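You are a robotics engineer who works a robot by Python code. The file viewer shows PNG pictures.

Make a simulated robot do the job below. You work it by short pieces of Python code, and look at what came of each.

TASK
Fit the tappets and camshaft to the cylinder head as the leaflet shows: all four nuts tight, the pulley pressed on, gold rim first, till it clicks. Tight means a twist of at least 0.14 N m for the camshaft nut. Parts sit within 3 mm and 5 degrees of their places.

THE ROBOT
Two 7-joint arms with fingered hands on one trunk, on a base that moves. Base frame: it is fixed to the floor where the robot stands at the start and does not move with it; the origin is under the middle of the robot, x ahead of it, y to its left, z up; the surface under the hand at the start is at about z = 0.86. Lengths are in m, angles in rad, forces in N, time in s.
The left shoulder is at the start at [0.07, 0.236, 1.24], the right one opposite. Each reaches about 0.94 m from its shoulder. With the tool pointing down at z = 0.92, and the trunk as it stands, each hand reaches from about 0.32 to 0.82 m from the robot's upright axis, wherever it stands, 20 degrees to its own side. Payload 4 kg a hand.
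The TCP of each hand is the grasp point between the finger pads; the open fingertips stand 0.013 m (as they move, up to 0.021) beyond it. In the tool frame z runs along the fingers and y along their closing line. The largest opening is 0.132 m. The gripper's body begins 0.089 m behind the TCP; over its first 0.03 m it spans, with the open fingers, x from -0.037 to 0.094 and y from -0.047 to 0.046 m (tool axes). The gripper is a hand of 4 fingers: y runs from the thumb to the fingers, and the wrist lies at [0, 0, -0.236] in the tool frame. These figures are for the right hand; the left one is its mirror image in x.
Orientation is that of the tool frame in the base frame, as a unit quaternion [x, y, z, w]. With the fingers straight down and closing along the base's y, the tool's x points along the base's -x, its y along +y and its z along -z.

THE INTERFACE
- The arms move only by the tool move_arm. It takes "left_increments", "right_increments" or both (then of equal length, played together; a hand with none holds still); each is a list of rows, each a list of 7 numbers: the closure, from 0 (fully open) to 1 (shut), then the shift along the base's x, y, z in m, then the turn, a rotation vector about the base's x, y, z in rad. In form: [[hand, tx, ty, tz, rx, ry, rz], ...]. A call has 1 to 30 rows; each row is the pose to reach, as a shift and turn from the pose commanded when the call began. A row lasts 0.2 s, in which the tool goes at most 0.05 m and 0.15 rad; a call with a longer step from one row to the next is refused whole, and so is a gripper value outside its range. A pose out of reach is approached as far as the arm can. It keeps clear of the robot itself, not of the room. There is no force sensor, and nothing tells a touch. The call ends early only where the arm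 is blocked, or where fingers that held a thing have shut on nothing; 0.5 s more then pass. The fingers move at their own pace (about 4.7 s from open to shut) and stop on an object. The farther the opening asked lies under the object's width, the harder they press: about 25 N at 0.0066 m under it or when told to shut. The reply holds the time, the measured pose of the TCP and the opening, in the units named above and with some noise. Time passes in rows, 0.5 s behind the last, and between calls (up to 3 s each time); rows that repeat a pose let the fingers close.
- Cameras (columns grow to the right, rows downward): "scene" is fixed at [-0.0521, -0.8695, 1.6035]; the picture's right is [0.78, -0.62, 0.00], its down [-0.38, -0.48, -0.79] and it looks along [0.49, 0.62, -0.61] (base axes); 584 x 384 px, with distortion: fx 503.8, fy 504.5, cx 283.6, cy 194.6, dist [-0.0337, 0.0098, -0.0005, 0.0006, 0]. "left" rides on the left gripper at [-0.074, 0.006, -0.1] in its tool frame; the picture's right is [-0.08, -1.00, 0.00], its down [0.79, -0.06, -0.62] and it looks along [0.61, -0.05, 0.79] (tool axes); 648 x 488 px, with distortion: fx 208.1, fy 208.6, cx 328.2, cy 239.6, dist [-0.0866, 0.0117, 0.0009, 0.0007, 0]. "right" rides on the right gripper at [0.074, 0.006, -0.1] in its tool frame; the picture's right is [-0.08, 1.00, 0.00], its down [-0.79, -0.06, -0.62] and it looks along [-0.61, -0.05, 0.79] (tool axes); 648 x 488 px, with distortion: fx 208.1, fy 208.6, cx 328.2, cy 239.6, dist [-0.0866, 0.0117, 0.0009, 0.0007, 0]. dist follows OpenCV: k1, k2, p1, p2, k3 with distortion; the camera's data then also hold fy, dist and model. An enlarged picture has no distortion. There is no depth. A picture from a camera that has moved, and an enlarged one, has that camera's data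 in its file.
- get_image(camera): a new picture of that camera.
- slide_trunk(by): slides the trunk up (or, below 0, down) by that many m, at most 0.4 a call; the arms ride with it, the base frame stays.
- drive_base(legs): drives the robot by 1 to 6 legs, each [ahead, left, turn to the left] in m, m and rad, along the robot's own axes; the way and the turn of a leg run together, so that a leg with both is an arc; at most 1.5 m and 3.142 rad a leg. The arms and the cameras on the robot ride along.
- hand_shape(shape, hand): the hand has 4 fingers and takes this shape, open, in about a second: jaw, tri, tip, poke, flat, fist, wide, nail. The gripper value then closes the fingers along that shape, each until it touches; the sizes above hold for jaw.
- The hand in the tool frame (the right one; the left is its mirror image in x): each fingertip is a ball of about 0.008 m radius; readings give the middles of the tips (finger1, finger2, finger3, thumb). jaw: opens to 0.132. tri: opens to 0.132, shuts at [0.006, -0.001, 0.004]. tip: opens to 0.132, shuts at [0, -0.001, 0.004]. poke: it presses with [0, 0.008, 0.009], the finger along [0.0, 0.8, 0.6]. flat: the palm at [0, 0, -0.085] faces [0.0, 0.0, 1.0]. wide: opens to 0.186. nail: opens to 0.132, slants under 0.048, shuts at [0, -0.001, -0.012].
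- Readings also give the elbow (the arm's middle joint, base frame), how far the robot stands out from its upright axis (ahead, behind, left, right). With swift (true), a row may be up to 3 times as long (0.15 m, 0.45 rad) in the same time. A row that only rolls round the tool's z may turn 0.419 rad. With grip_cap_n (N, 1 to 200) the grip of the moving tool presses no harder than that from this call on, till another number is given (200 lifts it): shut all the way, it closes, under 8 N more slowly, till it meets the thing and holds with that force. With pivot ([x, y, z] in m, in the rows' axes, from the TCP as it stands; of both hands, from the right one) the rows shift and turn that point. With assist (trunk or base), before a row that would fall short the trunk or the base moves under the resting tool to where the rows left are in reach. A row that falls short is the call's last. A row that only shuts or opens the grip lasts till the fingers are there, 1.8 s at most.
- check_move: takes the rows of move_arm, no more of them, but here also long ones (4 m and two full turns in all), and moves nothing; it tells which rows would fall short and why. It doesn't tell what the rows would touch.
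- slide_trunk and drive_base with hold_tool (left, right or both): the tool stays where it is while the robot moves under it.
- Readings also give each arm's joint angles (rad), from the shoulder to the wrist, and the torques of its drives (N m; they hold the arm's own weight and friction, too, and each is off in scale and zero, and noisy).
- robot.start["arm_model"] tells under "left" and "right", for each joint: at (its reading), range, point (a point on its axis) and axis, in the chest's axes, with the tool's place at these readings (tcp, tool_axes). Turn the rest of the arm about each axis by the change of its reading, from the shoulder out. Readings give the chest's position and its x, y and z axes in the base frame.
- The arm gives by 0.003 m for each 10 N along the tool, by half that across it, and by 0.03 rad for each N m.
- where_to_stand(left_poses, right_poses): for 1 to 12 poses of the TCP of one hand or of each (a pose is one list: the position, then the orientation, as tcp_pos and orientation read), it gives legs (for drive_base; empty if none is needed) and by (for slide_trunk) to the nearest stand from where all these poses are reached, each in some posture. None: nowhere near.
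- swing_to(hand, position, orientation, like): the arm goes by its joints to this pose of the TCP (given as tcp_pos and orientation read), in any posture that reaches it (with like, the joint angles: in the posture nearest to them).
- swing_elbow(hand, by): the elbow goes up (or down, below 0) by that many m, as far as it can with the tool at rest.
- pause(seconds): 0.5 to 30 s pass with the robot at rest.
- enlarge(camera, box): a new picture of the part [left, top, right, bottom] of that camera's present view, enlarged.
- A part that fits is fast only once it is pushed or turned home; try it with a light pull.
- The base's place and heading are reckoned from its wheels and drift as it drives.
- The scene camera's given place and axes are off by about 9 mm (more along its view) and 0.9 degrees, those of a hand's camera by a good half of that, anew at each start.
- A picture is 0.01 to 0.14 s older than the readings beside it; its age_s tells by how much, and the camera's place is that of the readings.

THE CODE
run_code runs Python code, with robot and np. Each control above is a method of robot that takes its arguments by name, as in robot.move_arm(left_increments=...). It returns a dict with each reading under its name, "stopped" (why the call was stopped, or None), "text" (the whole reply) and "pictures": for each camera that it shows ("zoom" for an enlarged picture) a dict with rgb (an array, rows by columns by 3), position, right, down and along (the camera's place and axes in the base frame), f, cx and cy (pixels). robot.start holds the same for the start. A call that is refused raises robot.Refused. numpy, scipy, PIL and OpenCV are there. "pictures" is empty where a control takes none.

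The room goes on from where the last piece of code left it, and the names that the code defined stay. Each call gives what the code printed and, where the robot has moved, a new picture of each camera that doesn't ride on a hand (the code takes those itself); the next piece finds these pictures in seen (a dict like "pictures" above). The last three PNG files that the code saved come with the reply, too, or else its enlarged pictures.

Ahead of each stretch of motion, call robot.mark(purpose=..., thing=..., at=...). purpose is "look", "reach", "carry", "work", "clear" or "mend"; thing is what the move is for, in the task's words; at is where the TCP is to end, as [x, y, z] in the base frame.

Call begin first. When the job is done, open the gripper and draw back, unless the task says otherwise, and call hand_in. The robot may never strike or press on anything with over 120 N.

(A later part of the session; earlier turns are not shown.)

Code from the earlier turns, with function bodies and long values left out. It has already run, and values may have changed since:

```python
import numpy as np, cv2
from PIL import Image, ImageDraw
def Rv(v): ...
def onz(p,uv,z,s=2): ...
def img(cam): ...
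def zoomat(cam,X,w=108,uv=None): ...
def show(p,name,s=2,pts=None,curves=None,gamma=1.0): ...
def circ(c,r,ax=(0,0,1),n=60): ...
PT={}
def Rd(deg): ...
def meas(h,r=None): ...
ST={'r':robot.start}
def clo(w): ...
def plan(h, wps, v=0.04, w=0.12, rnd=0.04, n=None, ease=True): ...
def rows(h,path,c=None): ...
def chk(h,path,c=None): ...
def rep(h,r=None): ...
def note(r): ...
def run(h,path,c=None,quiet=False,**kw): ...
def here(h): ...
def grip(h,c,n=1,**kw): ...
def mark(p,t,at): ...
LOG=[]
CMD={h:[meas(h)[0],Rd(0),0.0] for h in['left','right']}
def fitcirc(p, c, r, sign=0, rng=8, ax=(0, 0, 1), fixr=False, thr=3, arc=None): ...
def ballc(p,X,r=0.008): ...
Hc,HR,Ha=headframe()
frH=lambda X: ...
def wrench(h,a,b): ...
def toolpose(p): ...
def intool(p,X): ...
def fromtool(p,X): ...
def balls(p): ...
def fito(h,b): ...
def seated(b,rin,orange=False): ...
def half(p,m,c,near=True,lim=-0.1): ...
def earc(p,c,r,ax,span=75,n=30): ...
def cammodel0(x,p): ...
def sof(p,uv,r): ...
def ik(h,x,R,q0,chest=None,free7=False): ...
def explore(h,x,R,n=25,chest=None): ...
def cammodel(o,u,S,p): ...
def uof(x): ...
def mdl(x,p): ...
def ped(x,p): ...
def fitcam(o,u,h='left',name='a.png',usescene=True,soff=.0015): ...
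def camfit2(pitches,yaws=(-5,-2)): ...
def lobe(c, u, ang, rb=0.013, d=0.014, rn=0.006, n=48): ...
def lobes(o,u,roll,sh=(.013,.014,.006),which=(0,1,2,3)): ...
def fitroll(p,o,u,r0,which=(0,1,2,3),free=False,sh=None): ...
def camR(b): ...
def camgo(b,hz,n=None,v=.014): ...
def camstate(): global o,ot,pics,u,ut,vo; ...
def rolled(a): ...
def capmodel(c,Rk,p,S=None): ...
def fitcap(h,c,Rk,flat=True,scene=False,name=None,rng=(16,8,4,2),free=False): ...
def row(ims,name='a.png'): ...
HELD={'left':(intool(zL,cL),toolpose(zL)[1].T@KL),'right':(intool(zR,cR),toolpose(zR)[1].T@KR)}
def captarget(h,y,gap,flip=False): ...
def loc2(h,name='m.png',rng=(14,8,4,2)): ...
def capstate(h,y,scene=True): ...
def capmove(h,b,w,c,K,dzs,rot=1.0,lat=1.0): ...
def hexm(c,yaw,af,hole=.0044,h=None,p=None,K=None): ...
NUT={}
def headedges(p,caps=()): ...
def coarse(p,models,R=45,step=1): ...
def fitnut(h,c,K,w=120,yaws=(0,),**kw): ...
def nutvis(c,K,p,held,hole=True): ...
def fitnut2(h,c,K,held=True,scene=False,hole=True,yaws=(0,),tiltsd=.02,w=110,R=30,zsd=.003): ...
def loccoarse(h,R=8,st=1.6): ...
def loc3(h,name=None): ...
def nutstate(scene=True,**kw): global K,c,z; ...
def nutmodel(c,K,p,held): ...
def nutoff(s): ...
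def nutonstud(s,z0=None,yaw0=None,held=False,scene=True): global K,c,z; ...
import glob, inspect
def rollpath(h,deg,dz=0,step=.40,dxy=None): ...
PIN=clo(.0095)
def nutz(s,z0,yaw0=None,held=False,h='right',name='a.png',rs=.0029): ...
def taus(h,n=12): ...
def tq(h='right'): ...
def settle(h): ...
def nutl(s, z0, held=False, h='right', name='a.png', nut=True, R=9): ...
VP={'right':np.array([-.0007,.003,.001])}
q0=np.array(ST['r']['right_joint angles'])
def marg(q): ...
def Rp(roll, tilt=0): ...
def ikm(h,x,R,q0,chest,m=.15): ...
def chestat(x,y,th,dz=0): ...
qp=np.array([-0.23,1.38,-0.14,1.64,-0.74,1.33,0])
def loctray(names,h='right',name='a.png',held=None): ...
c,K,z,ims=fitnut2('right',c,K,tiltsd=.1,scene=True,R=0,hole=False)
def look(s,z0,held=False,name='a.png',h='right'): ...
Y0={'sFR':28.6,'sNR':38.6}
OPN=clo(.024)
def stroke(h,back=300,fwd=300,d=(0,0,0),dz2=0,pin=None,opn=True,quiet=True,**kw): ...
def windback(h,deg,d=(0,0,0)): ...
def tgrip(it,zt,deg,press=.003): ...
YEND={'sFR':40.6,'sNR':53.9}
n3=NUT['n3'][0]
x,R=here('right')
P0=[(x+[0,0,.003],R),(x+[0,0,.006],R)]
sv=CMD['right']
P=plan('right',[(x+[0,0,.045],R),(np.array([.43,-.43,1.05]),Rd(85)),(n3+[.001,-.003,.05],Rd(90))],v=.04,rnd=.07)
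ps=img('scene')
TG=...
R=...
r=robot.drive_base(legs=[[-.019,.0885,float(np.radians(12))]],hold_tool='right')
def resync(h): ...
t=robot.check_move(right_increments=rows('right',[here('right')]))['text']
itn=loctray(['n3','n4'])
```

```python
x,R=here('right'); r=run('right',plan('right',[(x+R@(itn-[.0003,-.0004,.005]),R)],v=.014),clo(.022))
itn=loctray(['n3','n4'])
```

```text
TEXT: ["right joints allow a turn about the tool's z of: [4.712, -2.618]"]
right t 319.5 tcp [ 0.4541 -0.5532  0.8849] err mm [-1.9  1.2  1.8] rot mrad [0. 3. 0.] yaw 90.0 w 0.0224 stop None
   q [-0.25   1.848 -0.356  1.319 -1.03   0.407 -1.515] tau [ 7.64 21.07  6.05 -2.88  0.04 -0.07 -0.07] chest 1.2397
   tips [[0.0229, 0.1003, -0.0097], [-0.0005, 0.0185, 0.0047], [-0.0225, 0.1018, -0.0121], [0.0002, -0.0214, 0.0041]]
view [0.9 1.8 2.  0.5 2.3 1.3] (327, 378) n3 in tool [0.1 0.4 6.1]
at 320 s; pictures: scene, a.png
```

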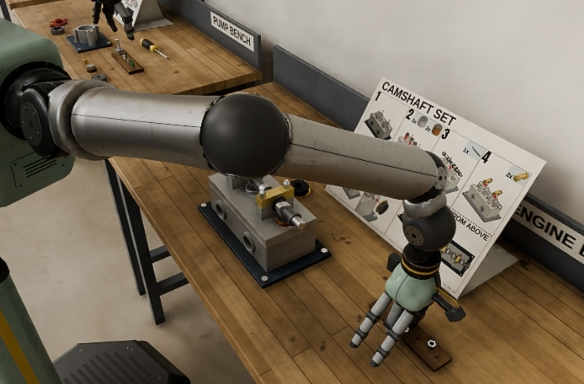

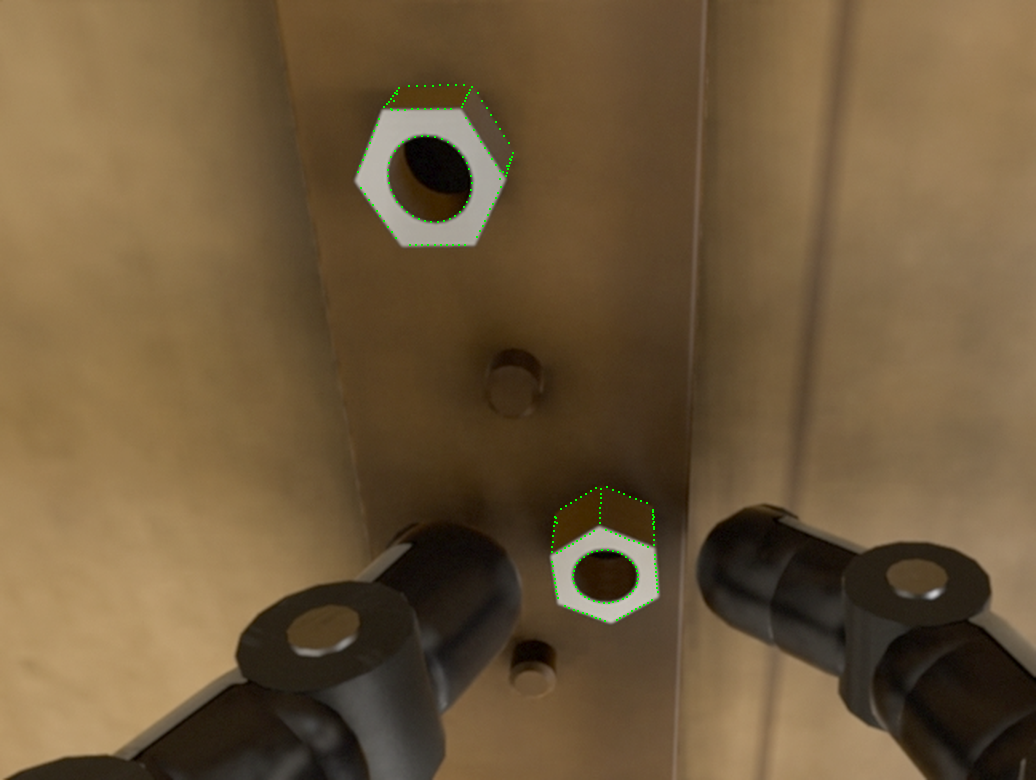

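```python
x,R=here('right'); x1=x+R@(itn-[.0003,-.0004,.0033])
pr=[(x1,R)]*5+[(x1+[0,0,z_],R) for z_ in(.005,.013,.021,.03)]
mark('carry','camshaft nut',PT['sFL'])
r=run('right',pr,[clo(.022)]*2+[PIN]*7,grip_cap_n=8)
HELD['right']=(np.array([.0003,-.0005,.0035]),Rd(90).T@Rv([0,0,0]))
settle('right'); nutstate(scene=False,yaws=(-6,-3,0,3,6)); HELD['right']=(intool(z,c),toolpose(z)[1].T@K)
for s in('sFL','sNL'): print(s,ik('right',PT[s],Rd(200),np.r_[q0[:6],-2])[0].round(2))
```

```text
TEXT: ["right joints allow a turn about the tool's z of: [4.712, -2.793]"]
right t 322.3 tcp [ 0.4527 -0.5531  0.9118] err mm [-2.5  1.1  1.5] rot mrad [1. 1. 0.] yaw 90.0 w 0.0117 stop None
   q [-0.162  1.895 -0.419  1.347 -1.058  0.436 -1.513] tau [ 6.5  21.64  6.49 -3.83 -0.17  0.14 -0.11] chest 1.2397
   tips [[0.0231, 0.0839, 0.0024], [-0.0001, 0.0121, 0.0043], [-0.0227, 0.0772, 0.0038], [0.0004, -0.0146, 0.003]]
nut H [  69.89 -382.36  -53.3 ] yaw 0.1 tilt [ 1.1 -1. ] (92, 104) in tool [0.6 0.5 3.6]
sFL [-0.69  2.24  0.8   2.2  -1.25  0.39 -2.13]
sNL [-0.64  2.18  0.84  2.4  -1.27  0.39 -1.98]
at 322 s; pictures: scene, a.png
```

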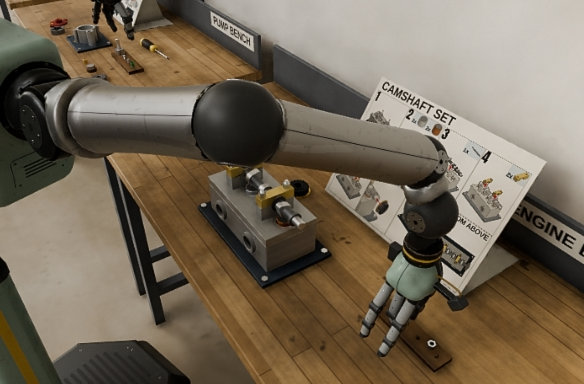

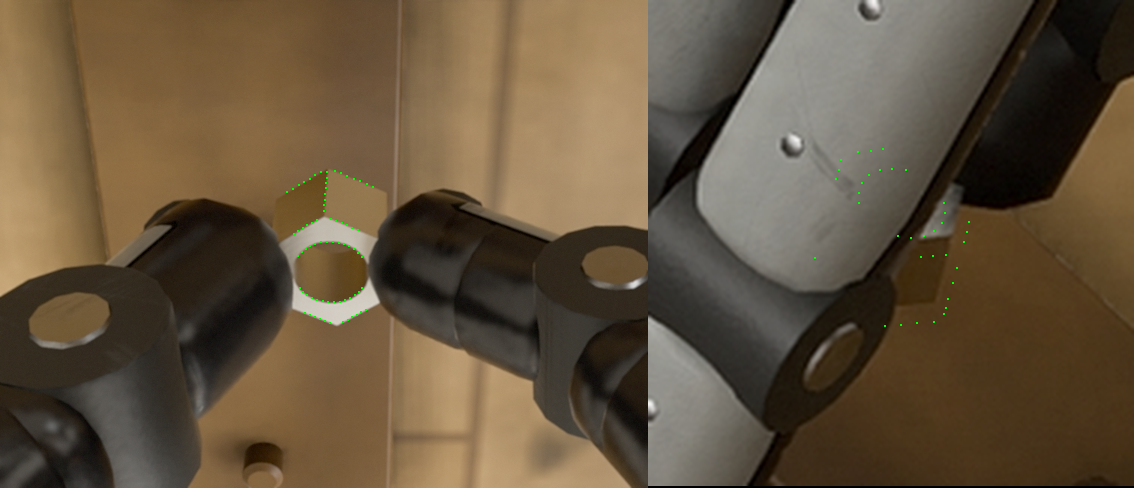

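```python
x,R=here('right'); tg=PT['sFL']+[.0015,-.003,.0103+.005+.004-.0025]
pr=plan('right',[(x+[0,.01,.06],Rd(100)),(np.array([.445,-.36,1.075]),Rd(165)),(tg+[0,-.025,.028],Rd(230)),(tg,Rd(236))],v=.045,w=.14,rnd=.06)
print(len(pr),chk('right',pr)); r=run('right',pr)
settle('right'); loc3('right','b.png'); nutstate(tiltsd=.1); nutoff('sFL')
```

```text
20 every row is in reach
TEXT: ["right joints allow a turn about the tool's z of: [5.76, -0.175]"]
right t 327.4 tcp [ 0.4484 -0.1097  1.0468] err mm [-1.7  0.4  0.9] rot mrad [ 3. -1. -1.] yaw -124.1 w 0.0117 stop None
   q [-0.443  2.384  0.513  2.225 -1.025  0.497 -2.723] tau [11.57  6.53  5.57 -3.58 -0.1  -0.01 -0.09] chest 1.24
   tips [[0.0231, 0.0839, 0.0024], [-0.0001, 0.0121, 0.0043], [-0.0227, 0.0772, 0.0038], [0.0004, -0.0146, 0.003]]
view corr [ 1.1  3.1  1.7  4.2  3.5 -0.9] (359, 529)
nut H [27.82 61.65 83.27] yaw 145.9 tilt [0.2 0.8] (82, 102) in tool [0.6 0.5 3.6]
nut H [27.51 61.47 82.77] yaw 144.8 tilt [-0.   0.8] (135, 172) in tool [0.3 0.3 4.1]
foot off [-0.48 -0.67  5.29]
at 327 s; pictures: scene, b.png, a.png
```

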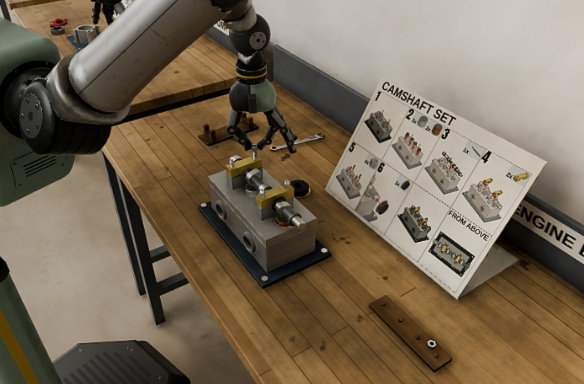

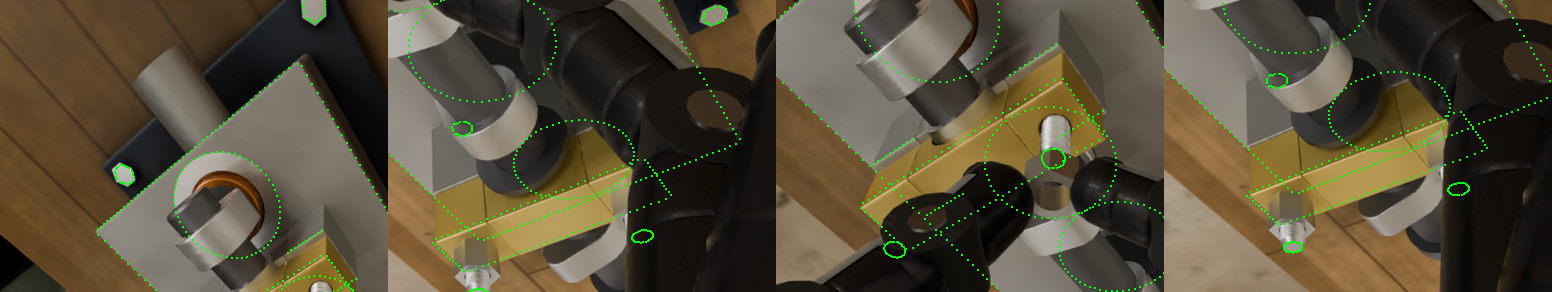

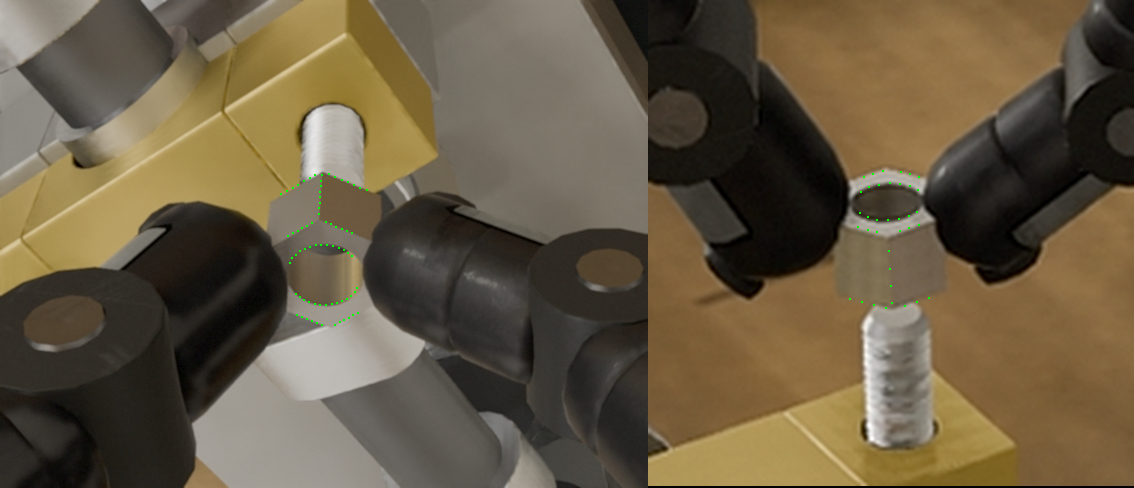

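```python
HELD['right']=(intool(z,c),toolpose(z)[1].T@K)
x,R=here('right'); x1=x+HR@np.array([.0004,0,0])
r=run('right',[(x1-[0,0,dz],R) for dz in(.0025,.0045)],quiet=True)
settle('right'); loc3('right'); nutstate(tiltsd=.1); o=nutoff('sFL')
```

```text
TEXT: ["right joints allow a turn about the tool's z of: [5.76, -0.175]"]
view corr [ 1.8  3.9 -1.2  0.4  8.9  0.7] (353, 552)
nut H [27.68 61.9  76.86] yaw 145.9 tilt [0.5 0.9] (87, 104) in tool [0.4 0.5 3.8]
nut H [27.94 62.33 77.63] yaw 145.5 tilt [0.2 0.6] (148, 177) in tool [0.9 0.5 3. ]
foot off [-0.09  0.2   0.15]
at 328 s; pictures: scene, a.png
```

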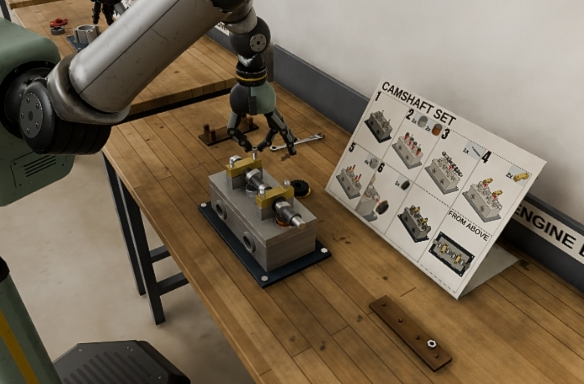

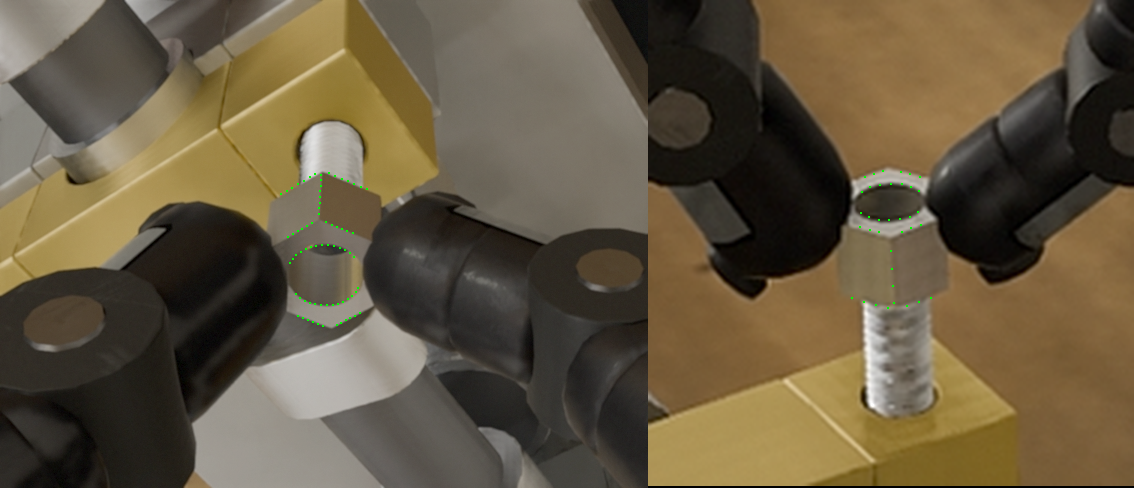

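```python
x,R=here('right'); x1=x+R@np.array([0,.0004,0]); L0=LOG[-1]
r=run('right',[(x1-[0,0,dz],R) for dz in(.002,.005,.008,.0105,.012)]); print(wrench('right',L0,LOG[-1]))
VP['right']=np.array([.001,.003,.0005])
zt,lag,it,yw=look('sFL',.066,held=True)
```

```text
TEXT: ["right joints allow a turn about the tool's z of: [5.76, -0.175]"]
right t 329.4 tcp [ 0.4484 -0.109   1.029 ] err mm [-2.4  1.4 -0.4] rot mrad [ 3. -1. -1.] yaw -124.1 w 0.0117 stop None
   q [-0.482  2.384  0.503  2.231 -0.998  0.452 -2.714] tau [10.29  6.59  5.22 -2.91 -0.03  0.1  -0.03] chest 1.2401
   tips [[0.0231, 0.0839, 0.0024], [-0.0001, 0.0121, 0.0043], [-0.0227, 0.0772, 0.0038], [0.0004, -0.0146, 0.003]]
[2.48 0.08 1.96 0.02 0.45 0.05]
view corr [ 0.   5.1 -0.8 -6.2  7.   3.9] (376, 535)
sFL nut top 65.64 dxy [0.32 0.32] yaw 27.0 r 3.21 (84, 101) in tool [0.3 0.7 3.9] tcp zH 69.6
   => top 65.64 lag 1.0 torque 0.04
at 329 s; pictures: scene, a.png
```

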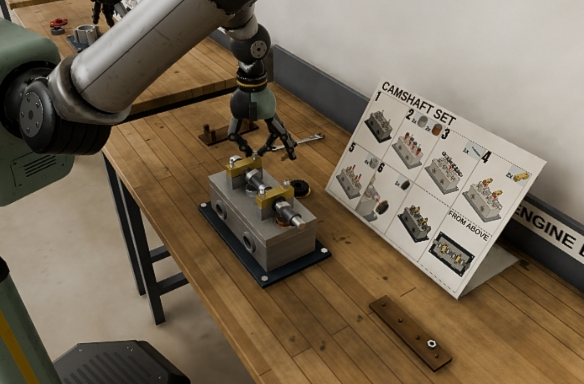

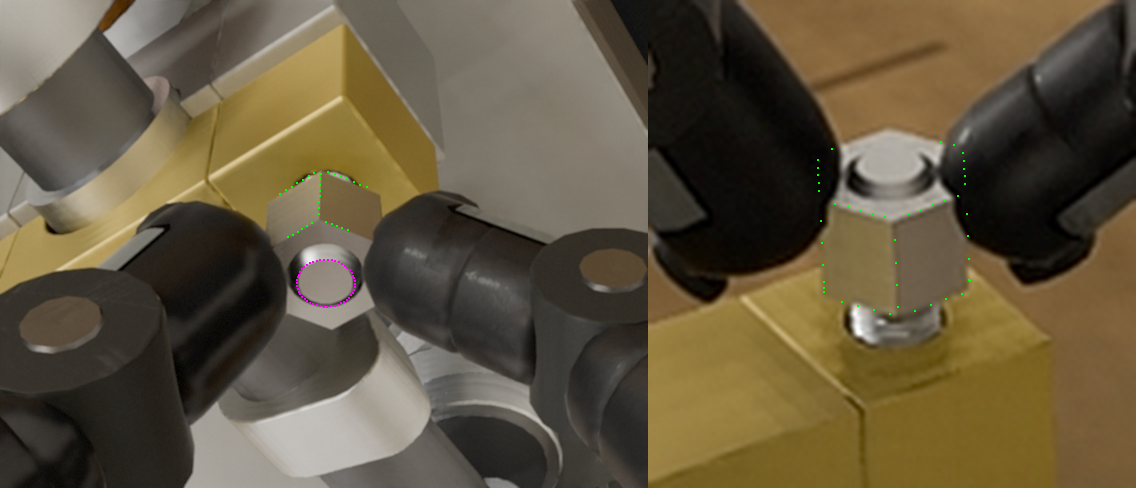

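```python
Y0['sFL']=26.3
mark('work','camshaft nut',CMD['right'][0])
x,R=here('right'); n=13; P=[(x-[0,0,.0006],R)]+[(x-[0,0,.0006+.001*k/n],Rv([0,0,-np.radians(302)*k/n])@R) for k in range(1,n+1)]
r=run('right',P+[P[-1]],[PIN]*(n+1)+[OPN],grip_cap_n=15)
zt,lag,it,yw=look('sFL',.065)
```

```text
TEXT: ["right joints allow a turn about the tool's z of: [0.524, -5.585]"]
right t 333.7 tcp [ 0.4493 -0.11    1.0291] err mm [-1.5  0.4  1.3] rot mrad [ 6. -2. -3.] yaw -66.2 w 0.0251 stop None
   q [-0.637  2.244  0.747  2.213 -1.222  0.403  2.517] tau [11.87  6.87  6.69 -2.82  0.05  0.02 -0.09] chest 1.2395
   tips [[0.0228, 0.0947, -0.0059], [-0.0001, 0.0189, 0.0051], [-0.0224, 0.0961, -0.0071], [-0.0005, -0.0208, 0.0024]]
view corr [-0.6  3.9  1.8  0.9 -0.6  2.9] (482, 640)
sFL nut top 65.16 dxy [ 0.03 -0.01] yaw 26.8 r 2.97 (143, 154) in tool [1.1 0.5 3.7] tcp zH 68.9
   => top 65.16 lag 2.8 torque -0.02
at 334 s; pictures: scene, a.png
```

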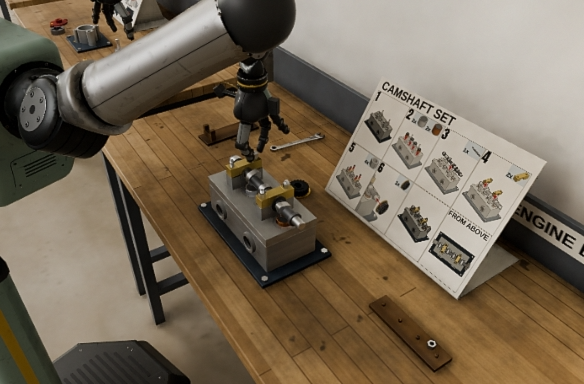

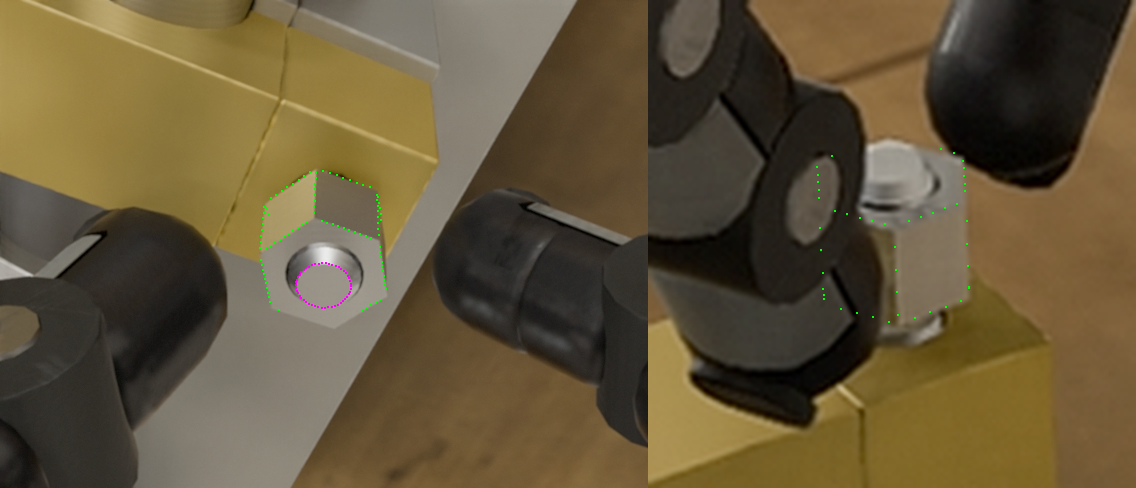

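```python
r=stroke('right',back=300+lag,fwd=302,d=(0,.0003,-.0026),dz2=-.0003,opn=False,quiet=False); L0=LOG[-1]
zt,lag,it,yw=look('sFL',.0641,held=True,name='b.png'); XS=here('right')
x,R=XS; r=run('right',[(x+[0,0,.003],R),(x+[0,0,.006],R)]); print(wrench('right',L0,LOG[-1]))
zt2,lag2,it2,yw2=look('sFL',.0641,held=True)
```

```text
TEXT: ["right joints allow a turn about the tool's z of: [0.524, -5.585]"]
right t 340.6 tcp [ 0.4493 -0.1102  1.026 ] err mm [-1.5 -0.1  1.1] rot mrad [  0.   0. -10.] yaw -65.8 w 0.0106 stop None
   q [-0.674  2.231  0.785  2.211 -1.25   0.391  2.506] tau [11.98  6.13  6.29 -3.19 -0.89 -0.04 -0.06] chest 1.2381
   tips [[0.0242, 0.0782, 0.0028], [0.0005, 0.0103, 0.0047], [-0.0231, 0.0783, 0.0045], [0.0002, -0.0146, 0.0022]]
view corr [-1.2  2.1  2.1  0.6  2.5 12.4] (487, 649)
sFL nut top 64.09 dxy [ 0.06 -0.08] yaw 29.5 r 3.0 (98, 103) in tool [0.5 0.3 1.5] tcp zH 65.6
   => top 64.09 lag 4.7 torque 0.01
TEXT: ["right joints allow a turn about the tool's z of: [0.524, -5.585]"]
right t 341.5 tcp [ 0.4502 -0.1094  1.0327] err mm [-0.6  0.7  1.8] rot mrad [-1. -2. -6.] yaw -65.5 w 0.0119 stop None
   q [-0.641  2.244  0.757  2.21  -1.234  0.408  2.503] tau [10.31  6.85  5.27 -1.79 -0.61  0.66 -0.13] chest 1.2403
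   tips [[0.0231, 0.0836, 0.0014], [0.0004, 0.0076, 0.0032], [-0.0226, 0.0824, 0.0005], [0.0005, -0.0135, 0.0018]]
[ 1.56 -2.36  4.17  0.32 -0.29 -0.07]
view corr [-0.8  0.9  2.   4.5  1.5  1.4] (515, 680)
sFL nut top 64.0 dxy [ 0.13 -0.38] yaw 29.1 r 3.01 (104, 111) in tool [1.4 0.  8.5] tcp zH 72.5
   => top 64.0 lag 4.3 torque -0.06
at 341 s; pictures: scene, b.png, a.png
```

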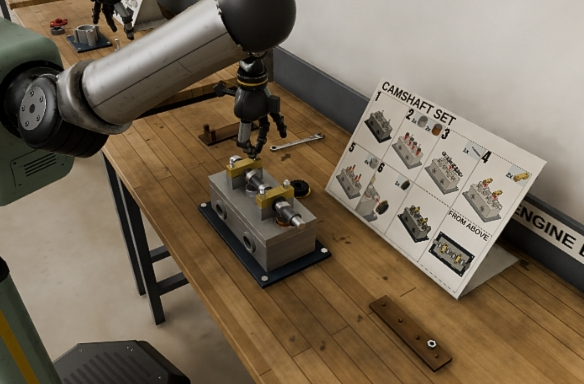

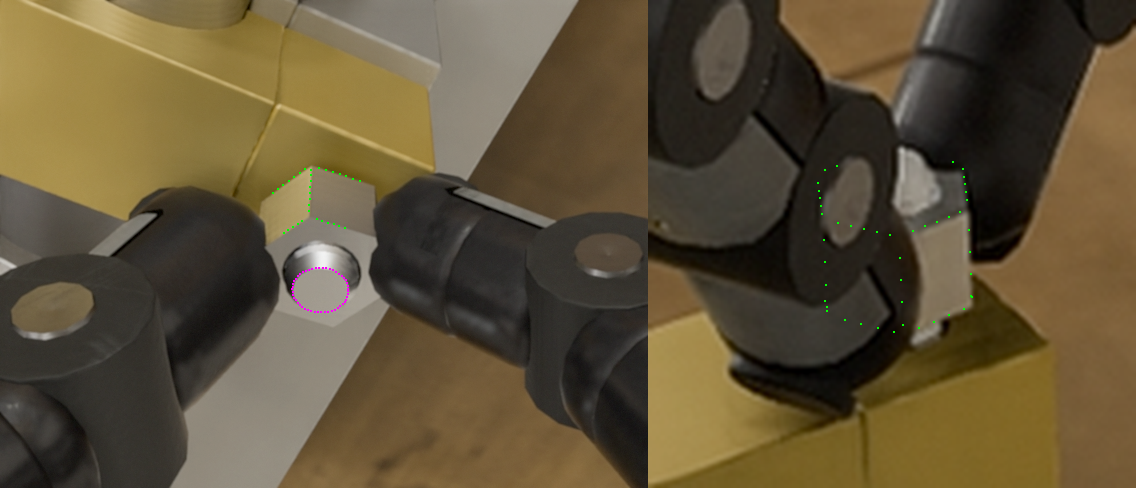

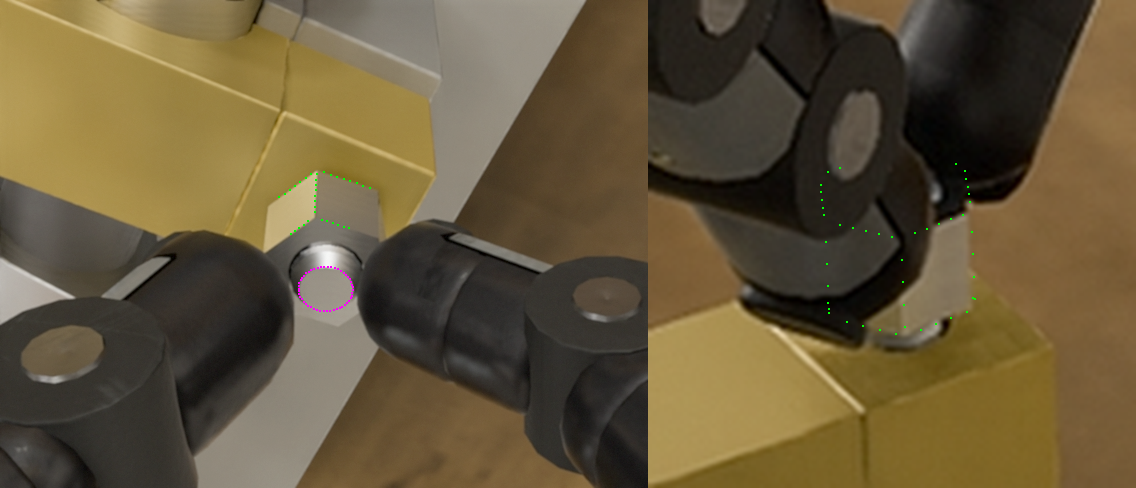

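```python
r=grip('right',OPN,1,quiet=True)
r=stroke('right',back=300+lag,fwd=303,d=(0,0,-.006),dz2=0)
zt,lag,it,yw=look('sFL',.063,name='b.png'); assert zt<.0635 and abs(lag)<9
def corr(zt,it,tgt=.0659,g=.6):
    R=CMD['right'][1]; d=R@np.array([it[0]-.0008,it[1]-.0005,0])*.5; d[2]=np.clip((tgt-zt-it[2])*g,-.0005,.001); return d
r=stroke('right',back=300+lag,fwd=303,d=corr(zt,it),quiet=False)
zt,lag,it,yw=look('sFL',.062)
```

```text
TEXT: ["right joints allow a turn about the tool's z of: [0.524, -5.585]"]
TEXT: ["right joints allow a turn about the tool's z of: [0.524, -5.411]"]
view corr [0.5 2.7 1.9 1.  0.4 1.9] (518, 660)
sFL nut top 63.09 dxy [ 0.03 -0.08] yaw 30.2 r 2.98 (150, 166) in tool [0.6 1.1 2.6] tcp zH 65.7
   => top 63.09 lag 3.7 torque -0.05
TEXT: ["right joints allow a turn about the tool's z of: [0.524, -5.411]"]
right t 358.2 tcp [ 0.4509 -0.1091  1.0253] err mm [-0.2  0.9  0.3] rot mrad [ 1.  2. -2.] yaw -62.9 w 0.0246 stop None
   q [-0.654  2.25   0.756  2.21  -1.225  0.398  2.461] tau [11.96  6.63  6.73 -2.85  0.05  0.03 -0.09] chest 1.2382
   tips [[0.0232, 0.1011, -0.0111], [-0.0002, 0.0199, 0.0049], [-0.0233, 0.0998, -0.0112], [0.0007, -0.0219, 0.0035]]
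view corr [-0.9  2.5  1.9  0.3  0.5  2.3] (519, 675)
sFL nut top 61.98 dxy [ 0.04 -0.09] yaw 31.2 r 3.0 (155, 164) in tool [ 0.8 -0.1  3.7] tcp zH 65.7
   => top 61.98 lag 4.0 torque -0.02
at 358 s; pictures: scene, b.png, a.png
```

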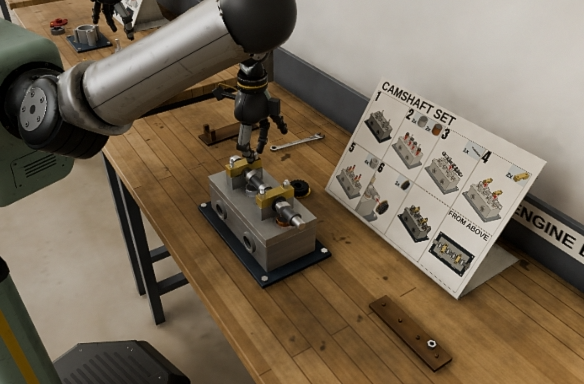

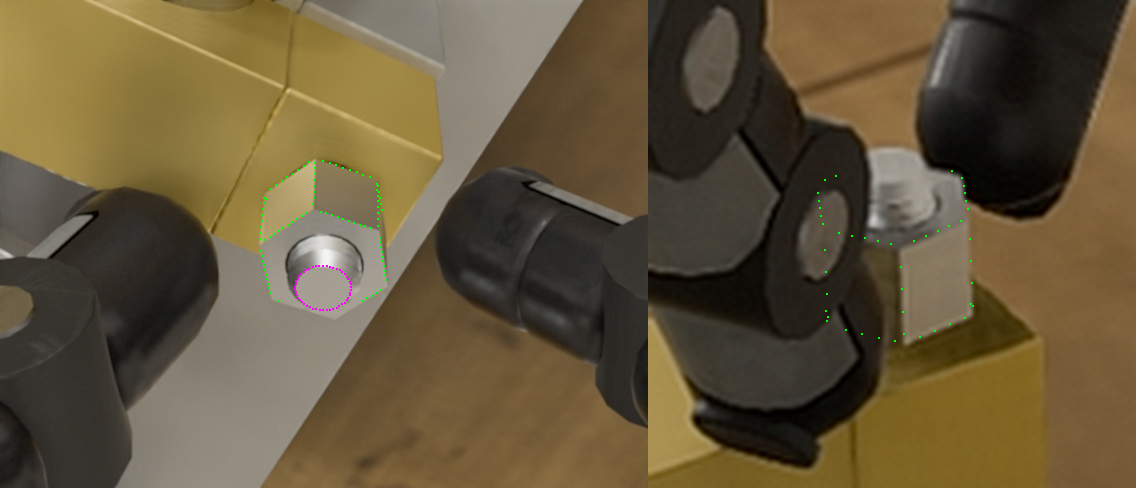

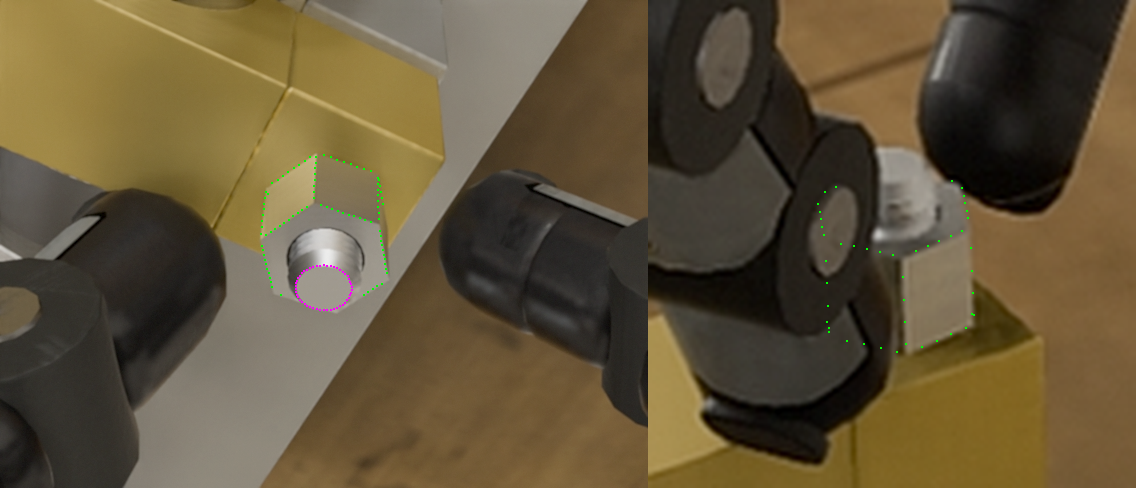

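```python
r=stroke('right',back=300+lag,fwd=271,d=corr(zt,it,.0657),dz2=-.0006,quiet=False)
zt,lag,it,yw=look('sFL',.0611); print('total',1440+(Y0['sFL']-yw+15)%60-15)
```

```text
TEXT: ["right joints allow a turn about the tool's z of: [1.047, -4.887]"]
right t 366.1 tcp [ 0.4497 -0.1116  1.0243] err mm [-1.2 -1.4 -0.1] rot mrad [-1.  4.  0.] yaw -29.8 w 0.026 stop None
   q [-0.672  2.234  0.775  2.208 -1.243  0.391  1.878] tau [12.13  6.66  6.89 -3.09  0.1   0.04 -0.09] chest 1.24
   tips [[0.0232, 0.1011, -0.0111], [0.001, 0.0208, 0.0046], [-0.0231, 0.0997, -0.0114], [0.0, -0.0202, 0.0031]]
view corr [-1.3  3.6  1.4  1.2 -0.9  2.8] (484, 654)
sFL nut top 61.16 dxy [ 0.07 -0.  ] yaw 10.0 r 3.01 (149, 166) in tool [1.3 1.7 3.8] tcp zH 65.0
   => top 61.16 lag 9.8 torque -0.02
total 1456.335521190275
at 366 s; pictures: scene, a.png
```

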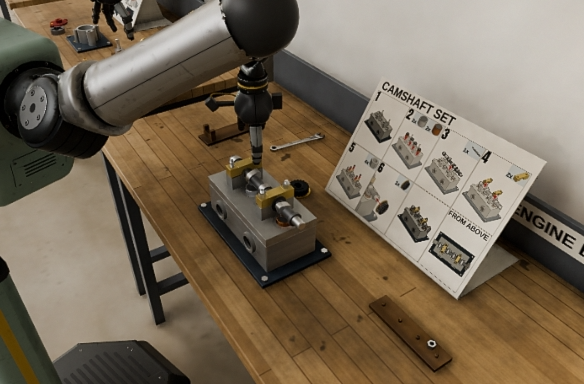

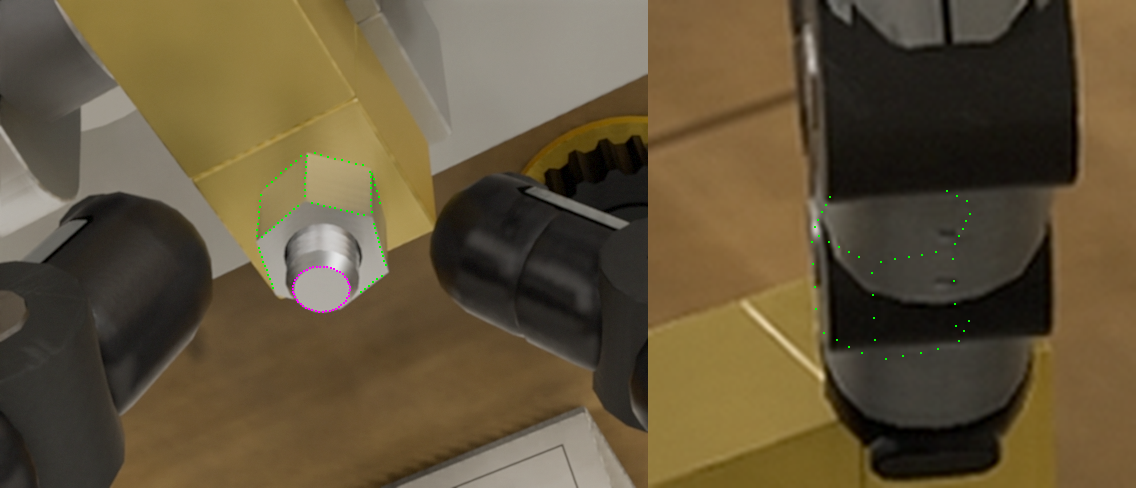

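```python
YEND['sFL']=10.0
n4=NUT['n4'][0]; mark('reach','camshaft nut',n4+[0,0,.003]); x,R=here('right')
P=plan('right',[(x+[0,0,.05],R),(np.array([.45,-.40,1.06]),Rd(60)),(n4+[-.0005,-.003,.075],Rd(110)),(n4+[-.0005,-.003,.012],Rd(115.9))],v=.045,w=.14,rnd=.06)
print(len(P),chk('right',P)); r=run('right',P,clo(.023))
itn=loctray(['n4'])
zs=zoomat('scene',n4,97); p=img('right'); T=fromtool(p,np.array(ST['r']['right_fingertips']))
show(zs,'b.png',1.5,gamma=.7,curves=[ballc(zs,T[1],.0082),ballc(zs,T[3],.0095),ballc(zs,T[0],.0082),ballc(zs,T[2],.0082)])
```

```text
21 every row is in reach
TEXT: ["right joints allow a turn about the tool's z of: [5.236, -2.269]"]
right t 371.3 tcp [ 0.4669 -0.6042  0.8923] err mm [-1.3  0.4  0.3] rot mrad [-3.  2.  2.] yaw 116.0 w 0.022 stop None
   q [-0.599  2.03  -0.438  1.164 -0.614  0.721 -1.794] tau [ 8.51 18.59  2.7  -5.63 -0.14  0.03 -0.05] chest 1.2385
   tips [[0.0226, 0.1, -0.0101], [0.0, 0.0189, 0.0049], [-0.0228, 0.102, -0.0105], [-0.0004, -0.0224, 0.0038]]
view [ 0.6  3.2 -1.3 -1.7 -0.3 -2.3] (218, 240) n4 in tool [ 0.8 -1.2 12. ]
at 371 s; pictures: scene, a.png, b.png
```

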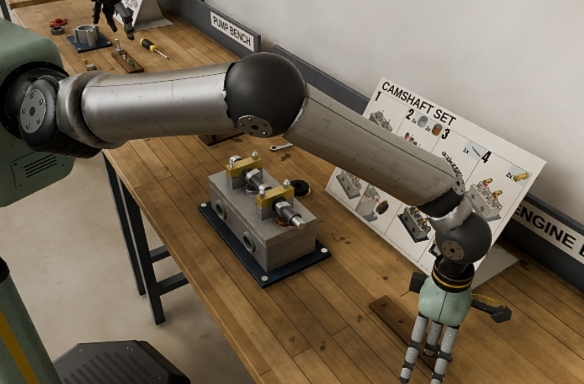

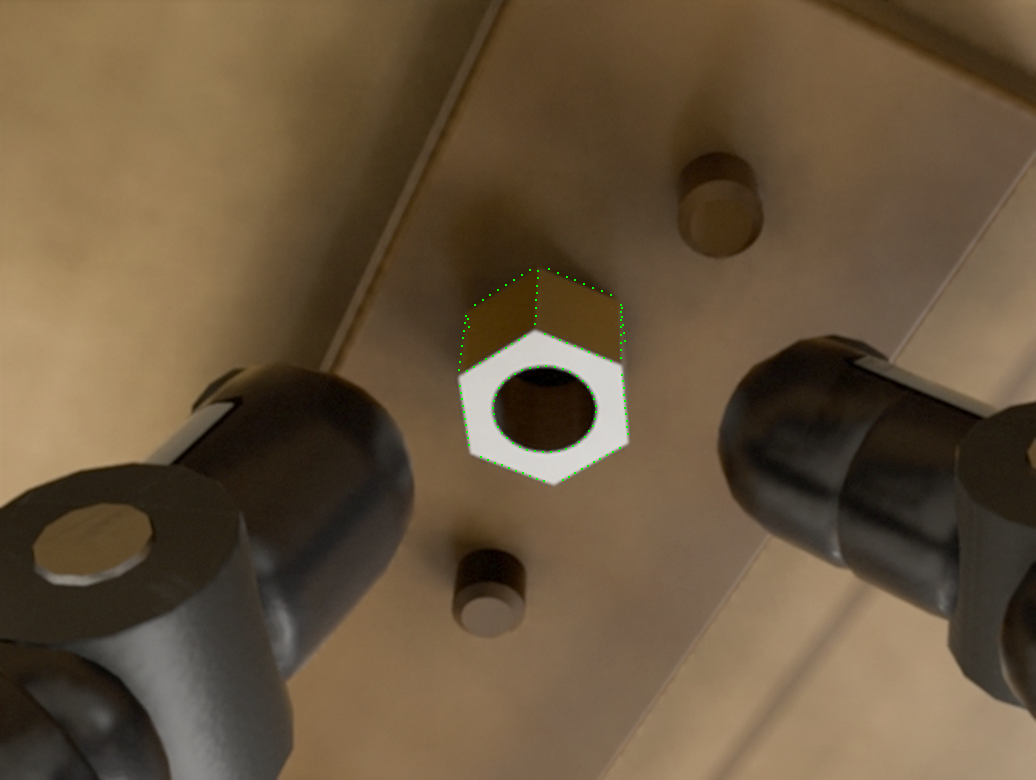

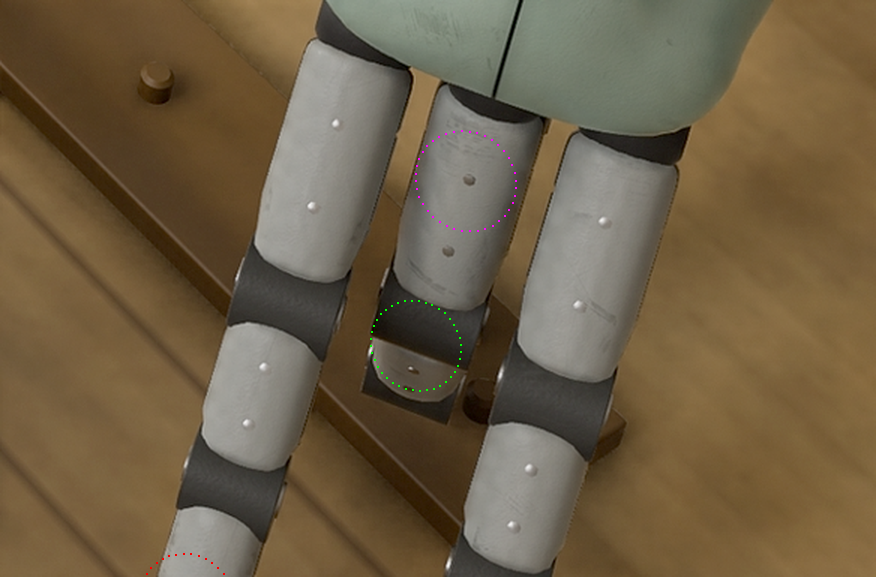

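```python
print([ (k,PT[k]) for k in PT if PT[k][1]<-.42 and PT[k][0]<.52])
x,R=here('right'); r=run('right',plan('right',[(x+R@np.array([0,-.0008,.0075]),R)],n=2),quiet=True)
for i in range(3): itn=loctray(['n4'])
rep('right')
```

```text
[('m1', array([ 0.4364, -0.4793,  0.862 ])), ('m2', array([ 0.5189, -0.4865,  0.862 ])), ('n1', array([ 0.4666, -0.5057,  0.8801])), ('n2', array([ 0.4774, -0.5456,  0.88  ])), ('n3', array([ 0.4559, -0.5515,  0.88  ])), ('n4', array([ 0.4687, -0.6016,  0.88  ]))]
TEXT: ["right joints allow a turn about the tool's z of: [5.236, -2.269]"]
view [ 0.5  2.8  1.  -2.2 -0.7 -1.3] (216, 243) n4 in tool [1.6 0.5 6.7]
view [ 0.6  2.8  1.  -2.1 -0.7 -0.7] (217, 244) n4 in tool [1.6 0.5 6.7]
view [ 0.5  2.7  1.1 -2.2 -0.6 -1.9] (217, 244) n4 in tool [1.5 0.5 6.8]
right t 372.0 tcp [ 0.4667 -0.604   0.8838] err mm [-2.2  0.2 -0.7] rot mrad [-2.  4.  2.] yaw 116.0 w 0.022 stop None
   q [-0.628  2.023 -0.417  1.157 -0.604  0.717 -1.787] tau [ 8.96 17.81  2.7  -5.59  0.04 -0.05 -0.1 ] chest 1.2385
   tips [[0.0226, 0.1, -0.0101], [0.0, 0.0189, 0.0049], [-0.0228, 0.102, -0.0105], [-0.0004, -0.0224, 0.0038]]
at 372 s; pictures: scene, a.png
```

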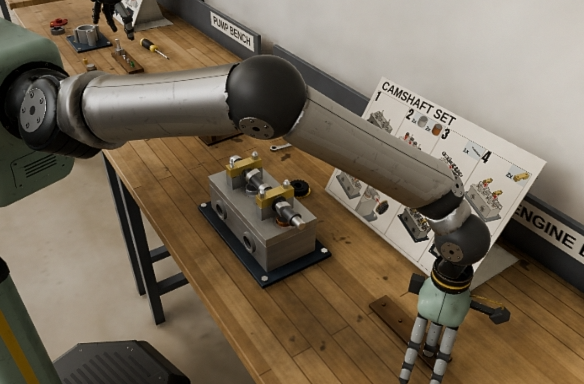

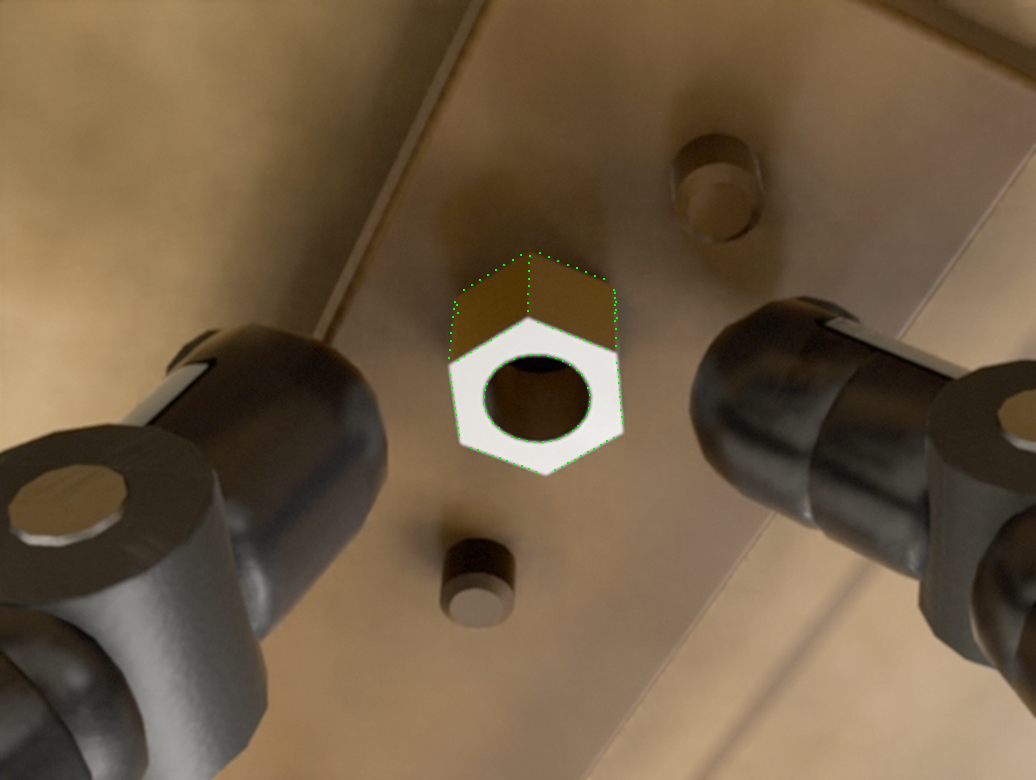

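```python
import json
fs=sorted(glob.glob('*_zoom.png'),key=lambda s:int(s.split('_')[0])); print(len(fs),fs[-3:])
if fs:
    im=Image.open(fs[-1]); print(im.info)
```

```text
0 []
at 372 s; pictures: none, as the robot has not moved
```

```python
PG=[onz(ps,uv,.8745) for uv in[(768,605),(800,640),(835,674),(872,710)]]; print(PG,np.linalg.norm(PG[0]-PG[3])/3)
zw=zoomat('right',n4-[0,0,.005],120)
for hz in(.8757,):
    A=[fitcirc(zw,onz(zw,uv,hz,1.6),.0022,0,3,thr=.3) for uv in[(721,211),(478,605)]]; print(A,np.linalg.norm(A[0][0]-A[1][0]))
cv=[circ(a[0],a[1]) for a in A]+[circ(a[0]-[0,0,.006],.003) for a in A]+[circ(a[0]-[0,0,.0008],.003) for a in A]
show(zw,'a.png',2,gamma=.55,curves=cv)
zs=zoomat('scene',n4+[0,0,.06],130); p=img('right'); show(zs,'b.png',1.5,gamma=.7)
```

```text
[array([ 0.4742, -0.4837,  0.8745]), array([ 0.4671, -0.5303,  0.8745]), array([ 0.4634, -0.5747,  0.8745]), array([ 0.4597, -0.6189,  0.8745])] 0.04531547415635772
[(array([ 0.4608, -0.6228,  0.8757]), np.float64(0.001919858533440238), 42), (array([ 0.4651, -0.58  ,  0.8757]), np.float64(0.002272638028097018), 36)] 0.043011178476813884
at 372 s; pictures: a.png, b.png
```

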